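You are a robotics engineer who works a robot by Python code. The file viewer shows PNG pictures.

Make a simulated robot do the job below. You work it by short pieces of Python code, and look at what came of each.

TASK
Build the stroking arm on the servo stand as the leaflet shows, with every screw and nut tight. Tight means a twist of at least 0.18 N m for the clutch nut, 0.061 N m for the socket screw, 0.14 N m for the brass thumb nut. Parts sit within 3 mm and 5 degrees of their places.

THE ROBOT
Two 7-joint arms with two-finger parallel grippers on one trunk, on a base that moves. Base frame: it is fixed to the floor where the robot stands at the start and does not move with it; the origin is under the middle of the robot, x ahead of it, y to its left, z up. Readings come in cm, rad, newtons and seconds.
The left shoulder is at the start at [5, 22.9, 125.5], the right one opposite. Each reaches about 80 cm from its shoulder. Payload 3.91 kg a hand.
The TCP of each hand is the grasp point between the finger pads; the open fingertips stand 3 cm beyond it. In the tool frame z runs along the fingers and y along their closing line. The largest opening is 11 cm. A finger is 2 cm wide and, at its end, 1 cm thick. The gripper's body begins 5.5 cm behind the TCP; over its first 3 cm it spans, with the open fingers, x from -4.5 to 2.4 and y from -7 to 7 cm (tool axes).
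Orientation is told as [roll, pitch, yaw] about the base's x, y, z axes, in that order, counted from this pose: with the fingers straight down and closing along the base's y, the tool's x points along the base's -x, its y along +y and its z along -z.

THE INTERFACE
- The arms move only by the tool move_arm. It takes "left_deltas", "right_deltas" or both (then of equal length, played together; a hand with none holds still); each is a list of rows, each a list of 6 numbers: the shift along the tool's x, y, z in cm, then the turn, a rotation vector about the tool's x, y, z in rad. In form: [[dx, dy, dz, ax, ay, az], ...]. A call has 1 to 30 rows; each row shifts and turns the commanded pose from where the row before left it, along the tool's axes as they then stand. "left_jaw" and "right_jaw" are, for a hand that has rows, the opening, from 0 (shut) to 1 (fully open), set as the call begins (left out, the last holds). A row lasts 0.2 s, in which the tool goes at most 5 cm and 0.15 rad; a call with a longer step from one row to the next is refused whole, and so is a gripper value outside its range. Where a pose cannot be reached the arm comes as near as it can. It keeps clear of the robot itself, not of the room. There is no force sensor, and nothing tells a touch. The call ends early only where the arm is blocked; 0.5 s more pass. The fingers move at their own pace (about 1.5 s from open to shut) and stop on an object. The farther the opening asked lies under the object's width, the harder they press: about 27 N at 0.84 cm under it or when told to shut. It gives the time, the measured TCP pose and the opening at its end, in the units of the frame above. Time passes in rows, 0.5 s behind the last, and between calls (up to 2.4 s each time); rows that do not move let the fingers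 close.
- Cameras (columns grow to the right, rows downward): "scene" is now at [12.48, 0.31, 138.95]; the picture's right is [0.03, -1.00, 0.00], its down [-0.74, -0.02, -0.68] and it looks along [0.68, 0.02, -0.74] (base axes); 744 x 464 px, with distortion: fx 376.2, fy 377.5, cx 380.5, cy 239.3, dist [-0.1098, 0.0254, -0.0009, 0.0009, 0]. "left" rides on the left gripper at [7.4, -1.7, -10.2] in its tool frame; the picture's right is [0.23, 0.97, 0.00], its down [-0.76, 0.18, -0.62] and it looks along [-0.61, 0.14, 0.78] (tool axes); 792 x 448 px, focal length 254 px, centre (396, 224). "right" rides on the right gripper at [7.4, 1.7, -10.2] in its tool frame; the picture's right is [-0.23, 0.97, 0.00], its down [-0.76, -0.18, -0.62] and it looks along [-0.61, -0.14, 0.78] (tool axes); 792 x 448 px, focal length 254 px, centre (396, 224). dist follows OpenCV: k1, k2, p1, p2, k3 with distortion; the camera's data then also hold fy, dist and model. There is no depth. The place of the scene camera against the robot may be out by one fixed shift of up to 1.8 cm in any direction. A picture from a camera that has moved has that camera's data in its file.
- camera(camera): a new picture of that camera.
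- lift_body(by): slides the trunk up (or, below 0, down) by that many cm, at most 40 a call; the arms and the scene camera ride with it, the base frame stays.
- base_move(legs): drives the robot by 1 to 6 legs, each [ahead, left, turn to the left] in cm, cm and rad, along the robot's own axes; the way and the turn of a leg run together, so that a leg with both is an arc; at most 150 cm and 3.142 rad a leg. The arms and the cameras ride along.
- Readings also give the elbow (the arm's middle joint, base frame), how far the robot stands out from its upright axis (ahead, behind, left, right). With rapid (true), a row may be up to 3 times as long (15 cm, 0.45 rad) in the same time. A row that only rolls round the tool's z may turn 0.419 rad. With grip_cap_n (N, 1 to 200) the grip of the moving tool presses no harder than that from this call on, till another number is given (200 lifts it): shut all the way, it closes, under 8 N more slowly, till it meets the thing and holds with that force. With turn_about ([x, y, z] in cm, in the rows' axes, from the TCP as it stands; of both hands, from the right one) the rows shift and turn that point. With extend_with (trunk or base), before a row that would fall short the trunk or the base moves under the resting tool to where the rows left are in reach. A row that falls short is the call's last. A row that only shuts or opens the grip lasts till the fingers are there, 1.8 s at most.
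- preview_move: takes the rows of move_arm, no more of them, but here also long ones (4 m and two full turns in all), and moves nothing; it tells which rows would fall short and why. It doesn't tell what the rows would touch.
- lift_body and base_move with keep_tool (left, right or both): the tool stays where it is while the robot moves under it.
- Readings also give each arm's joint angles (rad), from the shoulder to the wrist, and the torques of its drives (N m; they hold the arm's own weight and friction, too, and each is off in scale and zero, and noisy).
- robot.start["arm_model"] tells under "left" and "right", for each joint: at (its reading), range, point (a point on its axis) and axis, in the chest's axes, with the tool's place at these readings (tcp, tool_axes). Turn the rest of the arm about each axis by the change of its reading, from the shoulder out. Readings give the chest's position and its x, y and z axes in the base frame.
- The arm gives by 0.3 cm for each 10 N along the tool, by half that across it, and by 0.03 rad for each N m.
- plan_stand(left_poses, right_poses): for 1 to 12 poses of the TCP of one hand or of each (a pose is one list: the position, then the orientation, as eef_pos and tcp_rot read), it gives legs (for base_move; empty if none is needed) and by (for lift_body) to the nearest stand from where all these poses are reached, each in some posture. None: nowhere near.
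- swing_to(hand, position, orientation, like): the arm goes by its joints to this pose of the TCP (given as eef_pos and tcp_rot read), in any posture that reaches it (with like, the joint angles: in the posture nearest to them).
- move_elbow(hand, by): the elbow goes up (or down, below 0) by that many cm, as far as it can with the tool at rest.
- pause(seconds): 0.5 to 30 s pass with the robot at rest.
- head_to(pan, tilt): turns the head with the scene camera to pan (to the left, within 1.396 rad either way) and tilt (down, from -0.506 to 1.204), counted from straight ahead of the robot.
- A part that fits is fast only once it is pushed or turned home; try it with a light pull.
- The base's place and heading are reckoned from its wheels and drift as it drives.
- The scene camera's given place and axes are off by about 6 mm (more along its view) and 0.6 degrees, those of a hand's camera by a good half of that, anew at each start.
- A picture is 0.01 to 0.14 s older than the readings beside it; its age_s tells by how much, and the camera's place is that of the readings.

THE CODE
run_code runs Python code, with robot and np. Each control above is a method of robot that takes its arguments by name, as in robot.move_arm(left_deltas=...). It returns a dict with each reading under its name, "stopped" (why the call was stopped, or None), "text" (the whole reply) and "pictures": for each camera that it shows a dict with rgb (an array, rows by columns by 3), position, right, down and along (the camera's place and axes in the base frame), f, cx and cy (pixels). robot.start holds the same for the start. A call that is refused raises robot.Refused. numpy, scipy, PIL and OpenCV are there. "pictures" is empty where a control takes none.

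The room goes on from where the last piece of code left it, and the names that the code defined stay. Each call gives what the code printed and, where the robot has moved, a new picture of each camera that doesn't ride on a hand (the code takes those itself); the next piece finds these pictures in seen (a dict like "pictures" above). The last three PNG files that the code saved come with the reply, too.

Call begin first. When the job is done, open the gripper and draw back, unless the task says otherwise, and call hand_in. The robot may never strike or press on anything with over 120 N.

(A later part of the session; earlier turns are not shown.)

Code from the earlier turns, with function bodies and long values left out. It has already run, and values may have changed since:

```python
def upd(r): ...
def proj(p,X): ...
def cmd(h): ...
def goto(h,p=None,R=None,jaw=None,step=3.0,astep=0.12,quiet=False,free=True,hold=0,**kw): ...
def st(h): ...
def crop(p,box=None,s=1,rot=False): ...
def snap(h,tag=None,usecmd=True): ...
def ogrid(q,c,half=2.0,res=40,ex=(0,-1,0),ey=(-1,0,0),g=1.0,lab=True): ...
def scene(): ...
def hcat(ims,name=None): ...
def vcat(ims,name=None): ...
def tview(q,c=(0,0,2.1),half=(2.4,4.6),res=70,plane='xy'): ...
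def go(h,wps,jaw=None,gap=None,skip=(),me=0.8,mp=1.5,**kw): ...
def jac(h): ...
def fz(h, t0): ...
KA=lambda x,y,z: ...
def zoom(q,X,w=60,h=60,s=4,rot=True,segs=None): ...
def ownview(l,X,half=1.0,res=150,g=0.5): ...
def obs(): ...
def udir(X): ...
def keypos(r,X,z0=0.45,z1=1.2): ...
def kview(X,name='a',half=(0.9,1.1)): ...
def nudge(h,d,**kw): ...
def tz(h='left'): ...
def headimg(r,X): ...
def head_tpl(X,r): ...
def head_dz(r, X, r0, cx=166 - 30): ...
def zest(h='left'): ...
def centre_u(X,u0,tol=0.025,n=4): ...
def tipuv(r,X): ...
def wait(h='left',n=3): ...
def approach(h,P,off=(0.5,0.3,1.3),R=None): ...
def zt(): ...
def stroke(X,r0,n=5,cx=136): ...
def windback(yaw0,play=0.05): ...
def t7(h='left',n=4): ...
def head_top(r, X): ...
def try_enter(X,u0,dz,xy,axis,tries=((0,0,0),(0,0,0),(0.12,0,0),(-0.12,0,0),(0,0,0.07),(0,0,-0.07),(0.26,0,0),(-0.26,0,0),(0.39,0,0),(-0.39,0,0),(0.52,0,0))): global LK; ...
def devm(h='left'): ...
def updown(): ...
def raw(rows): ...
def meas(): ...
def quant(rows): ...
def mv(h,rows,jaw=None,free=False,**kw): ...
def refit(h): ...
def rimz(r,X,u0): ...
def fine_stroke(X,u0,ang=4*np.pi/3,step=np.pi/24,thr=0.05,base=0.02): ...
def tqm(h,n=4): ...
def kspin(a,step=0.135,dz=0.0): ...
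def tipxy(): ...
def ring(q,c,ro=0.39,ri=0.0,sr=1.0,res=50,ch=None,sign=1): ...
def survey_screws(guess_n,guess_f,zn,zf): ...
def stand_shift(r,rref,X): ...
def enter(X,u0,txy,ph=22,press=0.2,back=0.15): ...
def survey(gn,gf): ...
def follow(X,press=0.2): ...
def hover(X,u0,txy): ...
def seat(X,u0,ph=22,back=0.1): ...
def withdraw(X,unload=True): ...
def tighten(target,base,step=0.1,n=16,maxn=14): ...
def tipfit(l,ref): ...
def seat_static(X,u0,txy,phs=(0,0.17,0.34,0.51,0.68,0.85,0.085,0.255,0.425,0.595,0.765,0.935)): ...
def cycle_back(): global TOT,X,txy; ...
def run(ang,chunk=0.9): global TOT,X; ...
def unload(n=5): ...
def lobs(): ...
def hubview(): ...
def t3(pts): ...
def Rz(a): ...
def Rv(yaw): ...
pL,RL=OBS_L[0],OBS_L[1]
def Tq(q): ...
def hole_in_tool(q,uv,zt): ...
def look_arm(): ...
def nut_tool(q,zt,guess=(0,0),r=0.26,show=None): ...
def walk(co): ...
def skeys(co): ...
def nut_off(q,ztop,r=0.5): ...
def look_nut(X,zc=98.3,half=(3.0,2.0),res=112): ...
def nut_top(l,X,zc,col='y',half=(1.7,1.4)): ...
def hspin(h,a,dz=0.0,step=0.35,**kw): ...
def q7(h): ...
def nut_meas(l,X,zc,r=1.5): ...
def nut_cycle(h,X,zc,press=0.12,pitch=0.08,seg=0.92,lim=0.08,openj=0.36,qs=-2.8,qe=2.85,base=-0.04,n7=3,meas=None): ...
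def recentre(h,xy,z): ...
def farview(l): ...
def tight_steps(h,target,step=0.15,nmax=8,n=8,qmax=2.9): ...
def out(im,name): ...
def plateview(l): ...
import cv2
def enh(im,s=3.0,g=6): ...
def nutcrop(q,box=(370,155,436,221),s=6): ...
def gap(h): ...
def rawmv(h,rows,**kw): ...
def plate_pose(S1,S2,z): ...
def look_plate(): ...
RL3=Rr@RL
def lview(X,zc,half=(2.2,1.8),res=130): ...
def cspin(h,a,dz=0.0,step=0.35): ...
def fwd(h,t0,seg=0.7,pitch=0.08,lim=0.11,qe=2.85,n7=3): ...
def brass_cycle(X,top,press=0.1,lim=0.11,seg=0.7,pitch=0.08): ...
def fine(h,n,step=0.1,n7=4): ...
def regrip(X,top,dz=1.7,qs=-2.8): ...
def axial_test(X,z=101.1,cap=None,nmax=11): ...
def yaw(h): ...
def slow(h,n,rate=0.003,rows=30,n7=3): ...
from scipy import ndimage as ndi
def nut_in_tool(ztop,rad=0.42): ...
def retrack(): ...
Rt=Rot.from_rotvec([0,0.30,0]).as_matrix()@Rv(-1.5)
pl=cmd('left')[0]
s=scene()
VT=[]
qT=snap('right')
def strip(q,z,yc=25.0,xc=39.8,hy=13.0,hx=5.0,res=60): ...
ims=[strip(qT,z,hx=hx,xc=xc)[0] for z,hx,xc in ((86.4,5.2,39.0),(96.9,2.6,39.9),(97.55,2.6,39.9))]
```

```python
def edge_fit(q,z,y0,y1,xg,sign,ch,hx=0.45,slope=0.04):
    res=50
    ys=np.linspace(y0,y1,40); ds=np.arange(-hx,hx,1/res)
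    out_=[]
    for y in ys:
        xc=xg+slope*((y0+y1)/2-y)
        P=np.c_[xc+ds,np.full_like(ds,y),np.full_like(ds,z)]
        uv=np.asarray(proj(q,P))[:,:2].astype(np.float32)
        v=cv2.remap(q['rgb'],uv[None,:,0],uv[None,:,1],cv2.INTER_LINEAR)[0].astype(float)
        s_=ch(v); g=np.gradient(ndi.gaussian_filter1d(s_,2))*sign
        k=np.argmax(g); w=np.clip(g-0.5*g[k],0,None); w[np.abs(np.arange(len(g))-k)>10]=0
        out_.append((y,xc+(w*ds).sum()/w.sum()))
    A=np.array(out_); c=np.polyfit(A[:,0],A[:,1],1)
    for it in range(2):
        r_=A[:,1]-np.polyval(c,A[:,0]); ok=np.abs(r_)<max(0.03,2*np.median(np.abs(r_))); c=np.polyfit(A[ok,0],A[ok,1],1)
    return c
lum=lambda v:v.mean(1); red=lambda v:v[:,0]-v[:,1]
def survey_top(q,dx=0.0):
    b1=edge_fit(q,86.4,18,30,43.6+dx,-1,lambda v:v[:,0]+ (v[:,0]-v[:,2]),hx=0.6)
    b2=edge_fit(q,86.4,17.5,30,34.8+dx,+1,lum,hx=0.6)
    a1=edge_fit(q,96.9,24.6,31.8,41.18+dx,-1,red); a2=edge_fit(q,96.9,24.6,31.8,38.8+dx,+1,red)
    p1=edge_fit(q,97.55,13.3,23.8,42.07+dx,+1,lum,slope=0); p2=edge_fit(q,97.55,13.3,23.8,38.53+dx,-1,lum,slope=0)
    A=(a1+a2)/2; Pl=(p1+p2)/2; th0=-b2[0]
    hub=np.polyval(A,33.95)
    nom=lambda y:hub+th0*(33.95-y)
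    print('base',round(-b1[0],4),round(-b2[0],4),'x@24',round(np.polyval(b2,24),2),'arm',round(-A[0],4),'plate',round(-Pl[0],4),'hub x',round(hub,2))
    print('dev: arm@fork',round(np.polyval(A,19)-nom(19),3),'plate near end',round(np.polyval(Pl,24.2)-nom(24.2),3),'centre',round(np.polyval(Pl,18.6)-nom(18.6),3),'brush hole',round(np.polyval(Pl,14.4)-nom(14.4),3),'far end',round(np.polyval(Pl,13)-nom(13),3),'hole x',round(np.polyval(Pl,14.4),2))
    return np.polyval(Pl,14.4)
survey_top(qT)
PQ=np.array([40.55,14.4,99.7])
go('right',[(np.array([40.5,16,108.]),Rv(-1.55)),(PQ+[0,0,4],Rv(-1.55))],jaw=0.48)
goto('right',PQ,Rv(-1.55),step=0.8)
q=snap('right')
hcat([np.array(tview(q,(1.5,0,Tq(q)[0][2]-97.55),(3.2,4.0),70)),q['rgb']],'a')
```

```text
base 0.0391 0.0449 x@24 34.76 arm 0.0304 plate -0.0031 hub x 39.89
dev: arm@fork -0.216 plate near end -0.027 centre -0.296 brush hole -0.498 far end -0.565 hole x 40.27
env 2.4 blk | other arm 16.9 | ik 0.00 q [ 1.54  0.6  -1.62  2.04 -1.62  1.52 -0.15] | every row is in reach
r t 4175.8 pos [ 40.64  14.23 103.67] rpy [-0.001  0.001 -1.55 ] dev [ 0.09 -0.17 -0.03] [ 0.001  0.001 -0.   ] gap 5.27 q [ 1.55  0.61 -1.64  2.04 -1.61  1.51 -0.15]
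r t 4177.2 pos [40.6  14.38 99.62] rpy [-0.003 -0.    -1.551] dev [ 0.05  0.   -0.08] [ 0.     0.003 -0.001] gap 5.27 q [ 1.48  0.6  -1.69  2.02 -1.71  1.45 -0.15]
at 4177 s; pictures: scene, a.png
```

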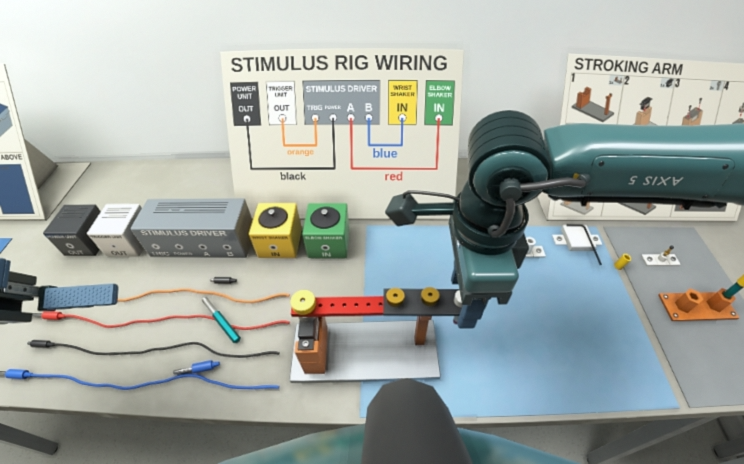

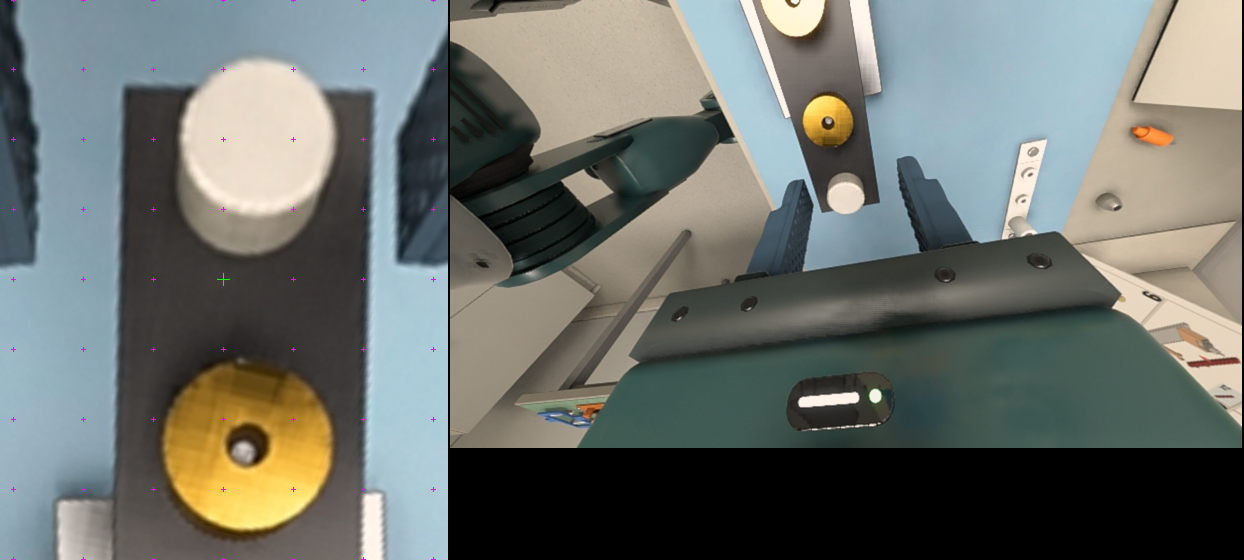

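```python
def stand_scene():
    s=scene(); return np.array(ogrid(s,np.array([39.3,19.5,86.4]),6,45,g=1.0))
sa=stand_scene()
lg=[]
mv('right',[[0,0,0,0,0,0]]*3,jaw=0.0,free=False,grip_cap_n=1)
lg.append(gap('right'))
for i in range(8):
    mv('right',[[0,0,0,0,0,0.002],[0,0,0,0,0,-0.002]]*4,free=False); lg.append(gap('right'))
print(lg); st('right')
q=snap('right'); sb=stand_scene()
hcat([np.array(tview(q,(1.5,0,Tq(q)[0][2]-97.55),(3.2,4.0),67)),sa,sb],'a')
```

```text
[3.62, 3.62, 3.6, 3.6, 3.6, 3.6, 3.6, 3.6, 3.6]
r t 4195.6 pos [40.44 14.39 99.64] rpy [-0.002  0.    -1.55 ] dev [-0.12  0.01 -0.06] [0.    0.002 0.   ] gap 3.6 q [ 1.48  0.6  -1.69  2.03 -1.71  1.45 -0.15]
at 4196 s; pictures: scene, a.png
```

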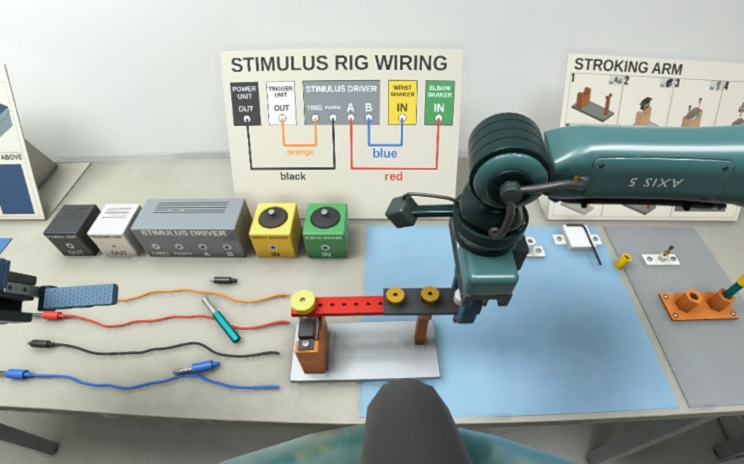

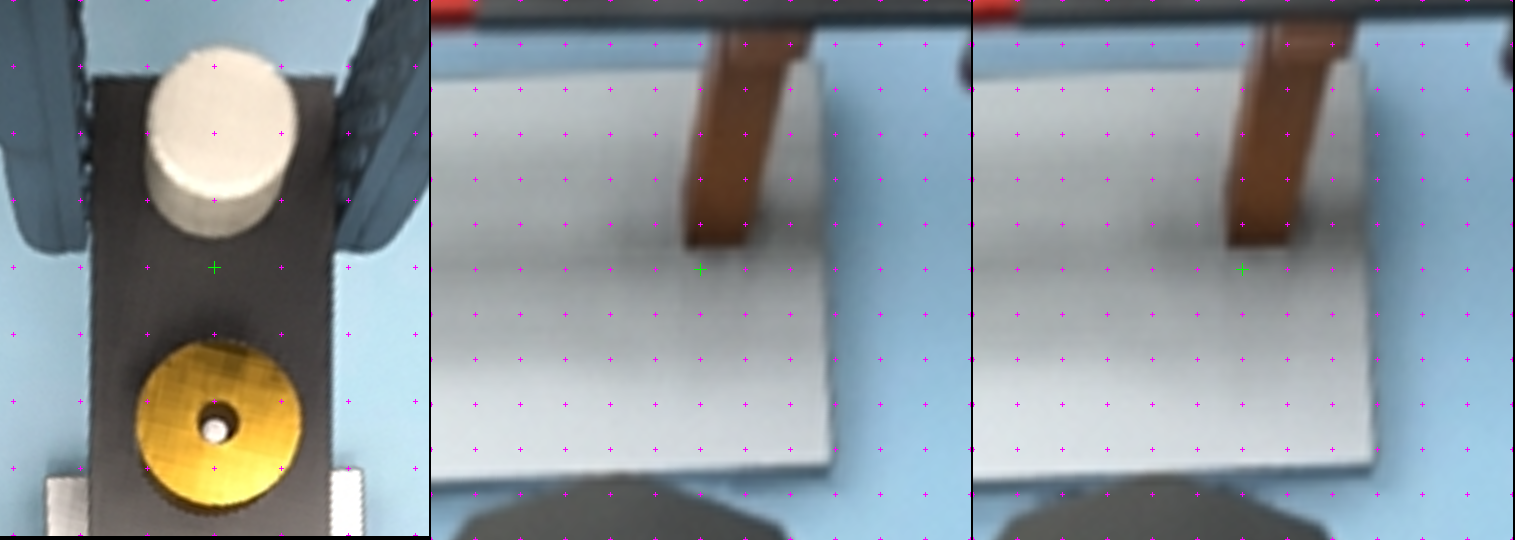

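```python
Rr=cmd('right')[1]
for i in range(3):
    mv('right',[list(Rr.T@np.array([0.02,0,0]))+[0,0,0]]*2+[[0,0,0,0,0,0.002],[0,0,0,0,0,-0.002]]*5,free=False)
st('right'); sc=stand_scene()
def release_and_survey():
    mv('right',[[0,0,0,0,0,0]]*6,jaw=0.5,free=False,grip_cap_n=200)
    goto('right',cmd('right')[0]+[0,0,4],step=1.0)
    go('right',[(np.array([40.5,16,108.]),Rv(-1.53)),(np.array([38.8,30,114.]),Rv(-1.53))],jaw=0.75)
    q=snap('right'); return q
qT2=release_and_survey()
survey_top(qT2)
vcat([strip(qT2,z,hx=hx,xc=xc)[0] for z,hx,xc in ((86.4,5.2,39.0),(98.9,2.6,39.9))],'a')
hcat([sa,sb,sc],'b')
```

```text
r t 4203.1 pos [40.47 14.41 99.64] rpy [-0.003  0.    -1.55 ] dev [-0.2   0.03 -0.06] [0.    0.003 0.   ] gap 3.6 q [ 1.48  0.6  -1.69  2.02 -1.71  1.45 -0.15]
r t 4206.0 pos [ 40.62  14.32 103.79] rpy [ 0.006 -0.001 -1.548] dev [-0.05 -0.06  0.09] [-0.    -0.006  0.002] gap 5.49 q [ 1.55  0.6  -1.63  2.05 -1.62  1.52 -0.14]
env 3.6 blk | other arm 15.4 | ik 0.00 q [ 1.73  0.09 -1.48  1.72 -1.4   1.65  0.03] | every row is in reach
r t 4208.5 pos [ 38.77  30.   114.05] rpy [-0.004 -0.002 -1.532] dev [-0.03  0.01  0.05] [-0.002  0.004 -0.002] gap 8.29 q [ 1.72  0.09 -1.48  1.71 -1.4   1.65  0.03]
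base 0.0434 0.0471 x@24 34.76 arm 0.041 plate 0.018 hub x 39.85
dev: arm@fork -0.091 plate near end 0.026 centre -0.137 brush hole -0.26 far end -0.3 hole x 40.51
at 4208 s; pictures: scene, a.png, b.png
```

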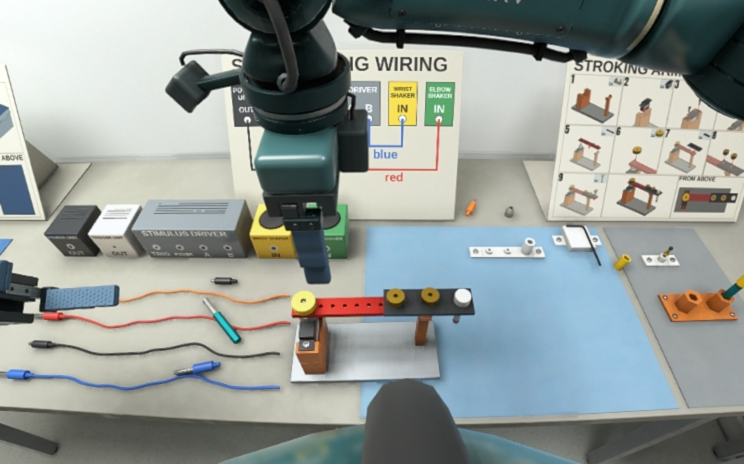

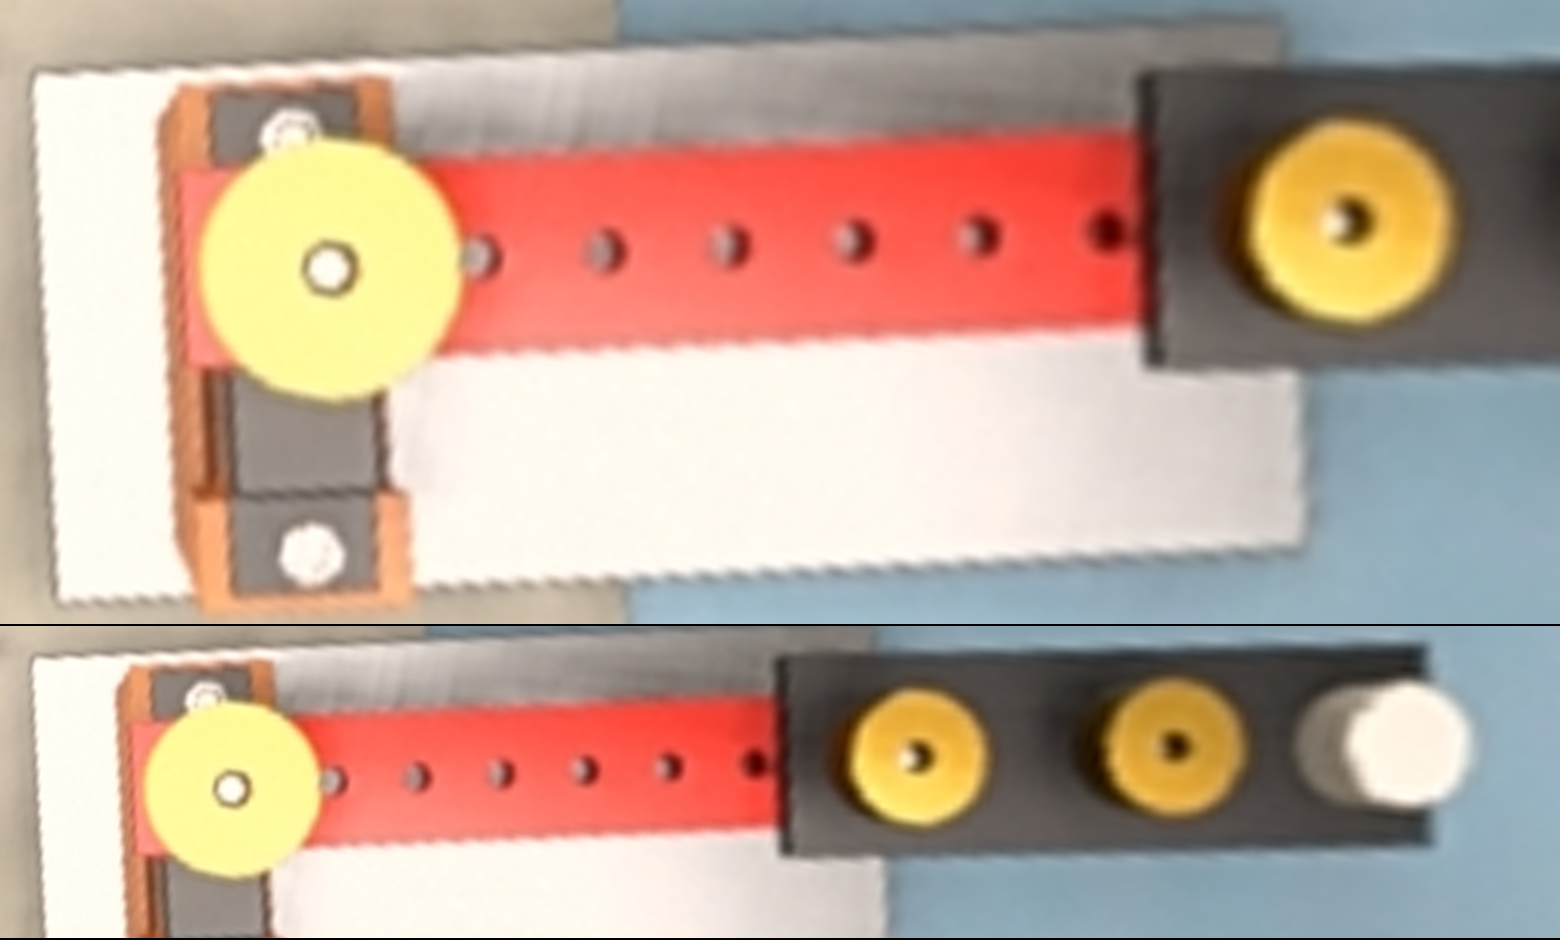

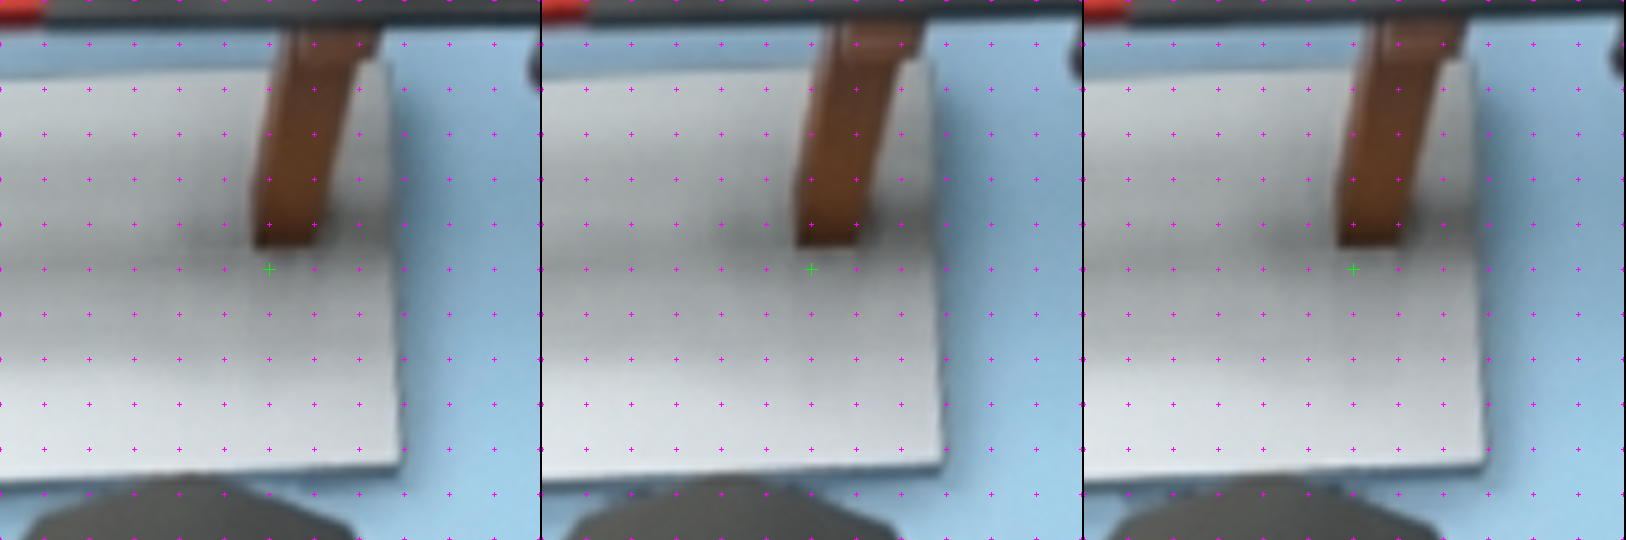

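```python
yq=-np.pi/2+0.05
PQ=np.array([40.72,14.4,99.7])
go('right',[(np.array([40.6,16,108.]),Rv(yq)),(PQ+[0,0,4],Rv(yq))],jaw=0.48)
goto('right',PQ,Rv(yq),step=0.8)
q0=snap('right'); sa=stand_scene()
mv('right',[[0,0,0,0,0,0]]*3,jaw=0.0,free=False,grip_cap_n=1)
lg=[gap('right')]
for i in range(10):
    mv('right',[[0,0,0,0,0,0.002],[0,0,0,0,0,-0.002]]*5,free=False); lg.append(gap('right'))
print(lg); st('right')
q1=snap('right'); sb=stand_scene()
qT3=release_and_survey()
survey_top(qT3)
vcat([strip(qT3,z,hx=hx,xc=xc)[0] for z,hx,xc in ((86.4,5.2,39.0),(98.9,2.6,39.9))],'a')
hcat([np.array(tview(q,(1.5,0,Tq(q)[0][2]-97.55),(3.0,4.0),60)) for q in (q0,q1)]+[sa[:480,100:500],sb[:480,100:500]],'b')
```

```text
env 2.3 blk | other arm 16.9 | ik 0.00 q [ 1.54  0.6  -1.63  2.04 -1.63  1.52 -0.18] | every row is in reach
r t 4211.0 pos [ 40.67  14.42 103.69] rpy [ 0.002  0.001 -1.518] dev [-0.05  0.01 -0.01] [ 0.001 -0.002  0.002] gap 5.3 q [ 1.53  0.61 -1.61  2.04 -1.64  1.52 -0.18]
r t 4212.4 pos [40.84 14.35 99.59] rpy [ 0.002  0.001 -1.518] dev [ 0.11 -0.04 -0.1 ] [ 0.001 -0.002  0.002] gap 5.3 q [ 1.45  0.6  -1.67  2.02 -1.73  1.46 -0.19]
[4.06, 4.06, 4.06, 4.06, 4.04, 4.04, 4.04, 4.03, 4.03, 4.03, 4.02]
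r t 4239.6 pos [40.72 14.4  99.65] rpy [ 0.002  0.001 -1.518] dev [-0.02  0.01 -0.04] [ 0.001 -0.002  0.002] gap 4.02 q [ 1.45  0.6  -1.67  2.02 -1.73  1.46 -0.19]
r t 4243.1 pos [ 40.78  14.34 103.74] rpy [ 0.002  0.001 -1.518] dev [ 0.03 -0.04  0.05] [ 0.001 -0.002  0.002] gap 5.53 q [ 1.55  0.61 -1.63  2.04 -1.62  1.52 -0.19]
env 3.6 blk | other arm 15.4 | ik 0.00 q [ 1.73  0.09 -1.48  1.71 -1.4   1.65  0.02] | every row is in reach
r t 4245.5 pos [ 38.67  30.11 113.98] rpy [ 0.     0.002 -1.528] dev [-0.13  0.11 -0.01] [0.002 0.    0.001] gap 8.21 q [ 1.72  0.09 -1.47  1.71 -1.4   1.66  0.03]
base 0.0435 0.045 x@24 34.74 arm 0.0404 plate 0.0264 hub x 39.84
dev: arm@fork -0.069 plate near end 0.02 centre -0.084 brush hole -0.162 far end -0.187 hole x 40.56
at 4245 s; pictures: scene, a.png, b.png
```

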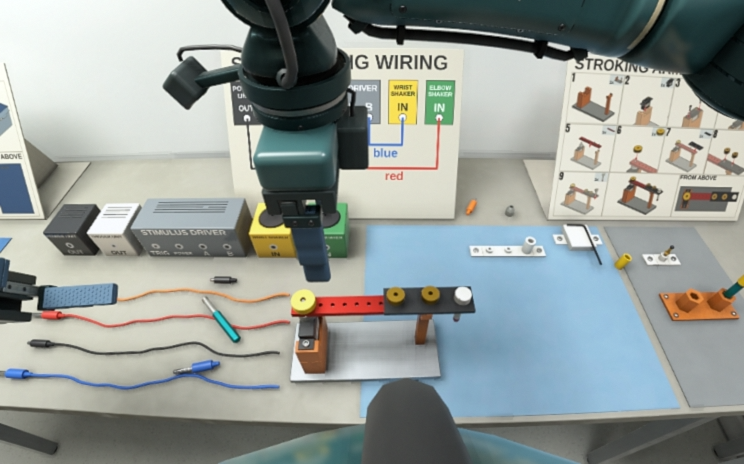

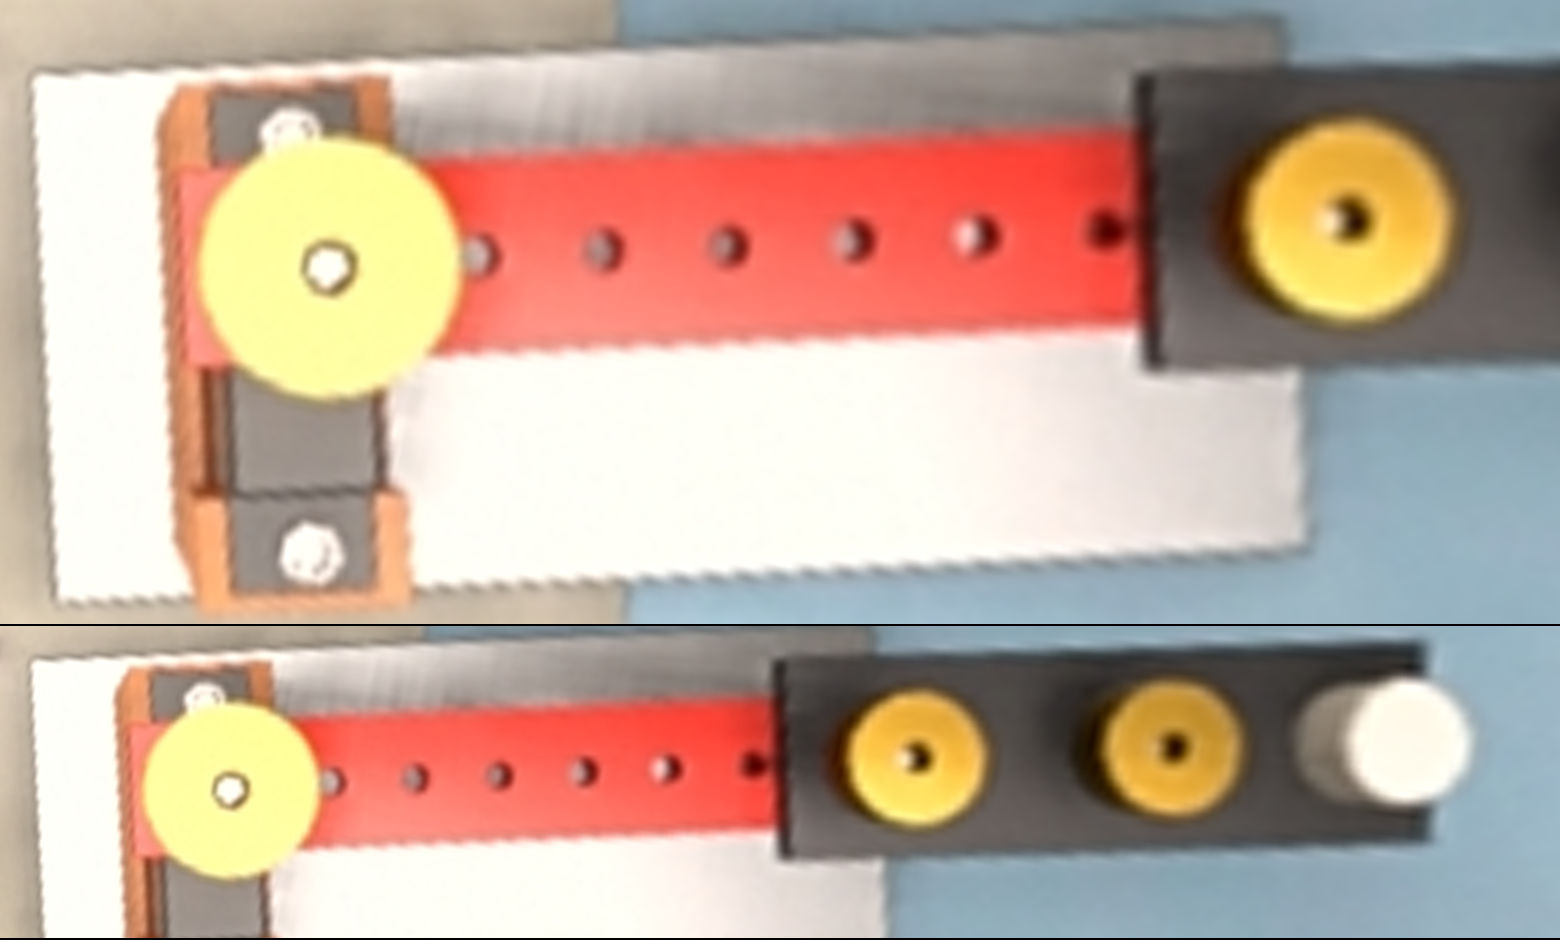

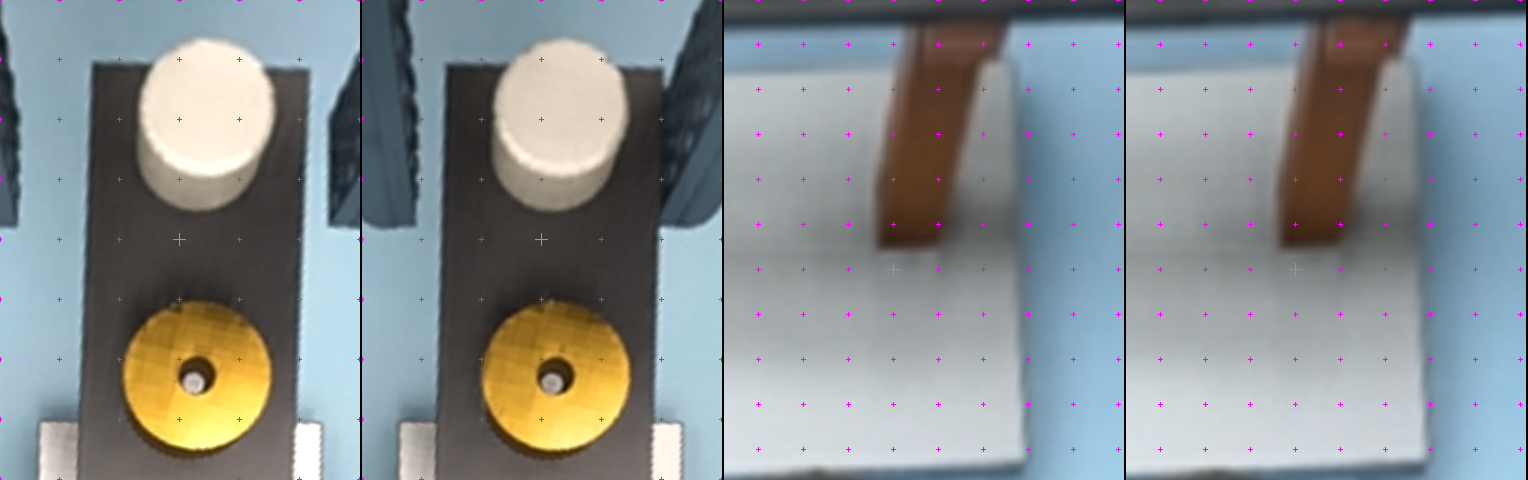

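```python
go('right',[(np.array([40,12,114.]),Rv(-1.5)),(np.array([40,-6,115.]),Rv(-1.5))],jaw=1.0)
r_=robot.pause(seconds=3); upd(r_)
st('left'); st('right')
s=scene()
qf=snap('right')
vcat([np.array(crop(s,(260,250,500,400),5)),qf['rgb']],'a')
```

```text
env 11.7 blk | other arm 17.3 | ik 0.00 q [ 1.68  1.23 -1.39  2.1  -1.39  1.8  -0.74] | every row is in reach
r t 4249.1 pos [ 40.    -6.07 115.08] rpy [ 0.004  0.003 -1.5  ] dev [-0.   -0.06  0.08] [ 0.003 -0.003 -0.   ] gap 11.0 q [ 1.7   1.23 -1.39  2.1  -1.38  1.8  -0.74]
l t 4252.1 pos [ 31.34  53.68 112.56] rpy [ 1.607  0.455 -3.029] dev [ 0.1   0.02 -0.19] [-0.001  0.001  0.001] gap 10.99 q [ 1.27  1.79 -1.77  2.02  0.03  1.27 -0.96]
r t 4252.1 pos [ 39.99  -6.02 115.07] rpy [ 0.002  0.001 -1.5  ] dev [-0.01 -0.01  0.07] [ 0.001 -0.002 -0.   ] gap 11.0 q [ 1.7   1.23 -1.39  2.1  -1.38  1.8  -0.74]
at 4252 s; pictures: scene, a.png
```

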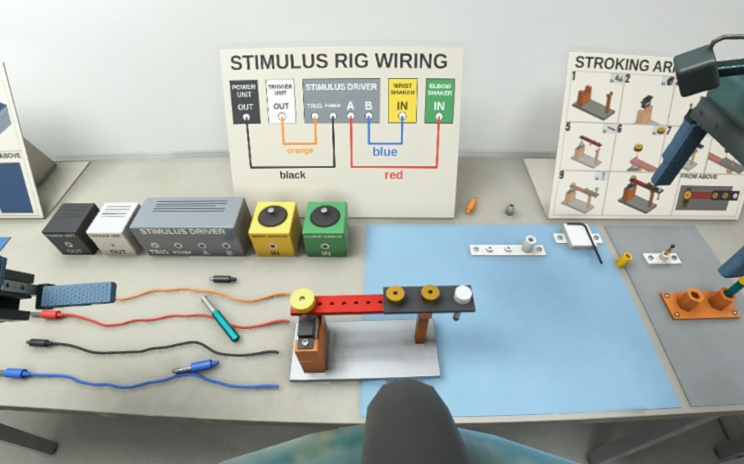

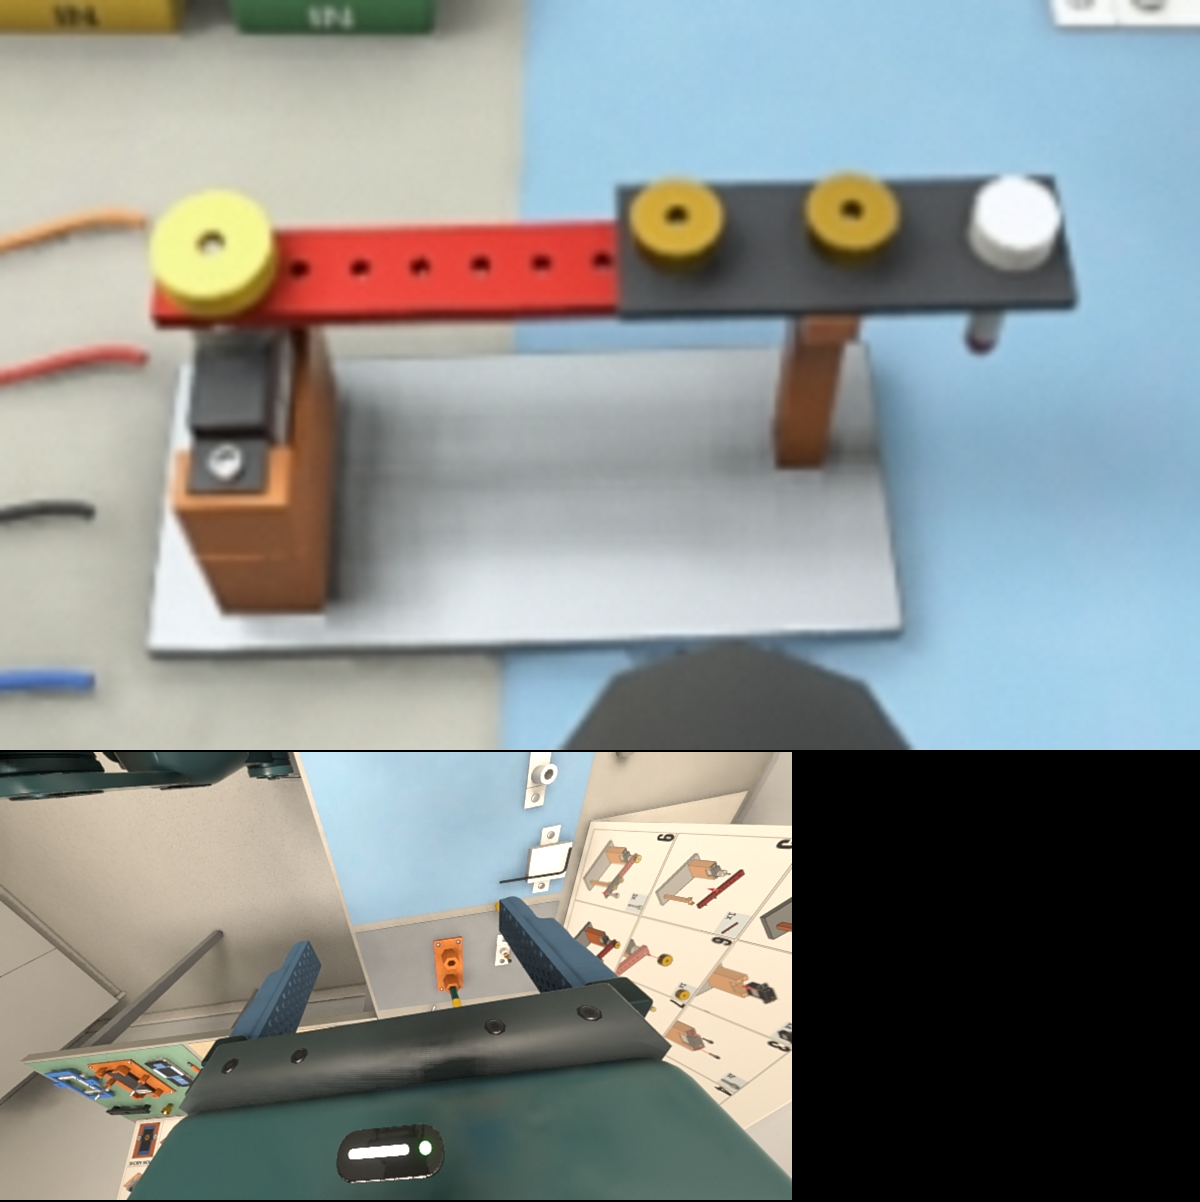

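Request:
hand_in()

```text
Handed in.
```

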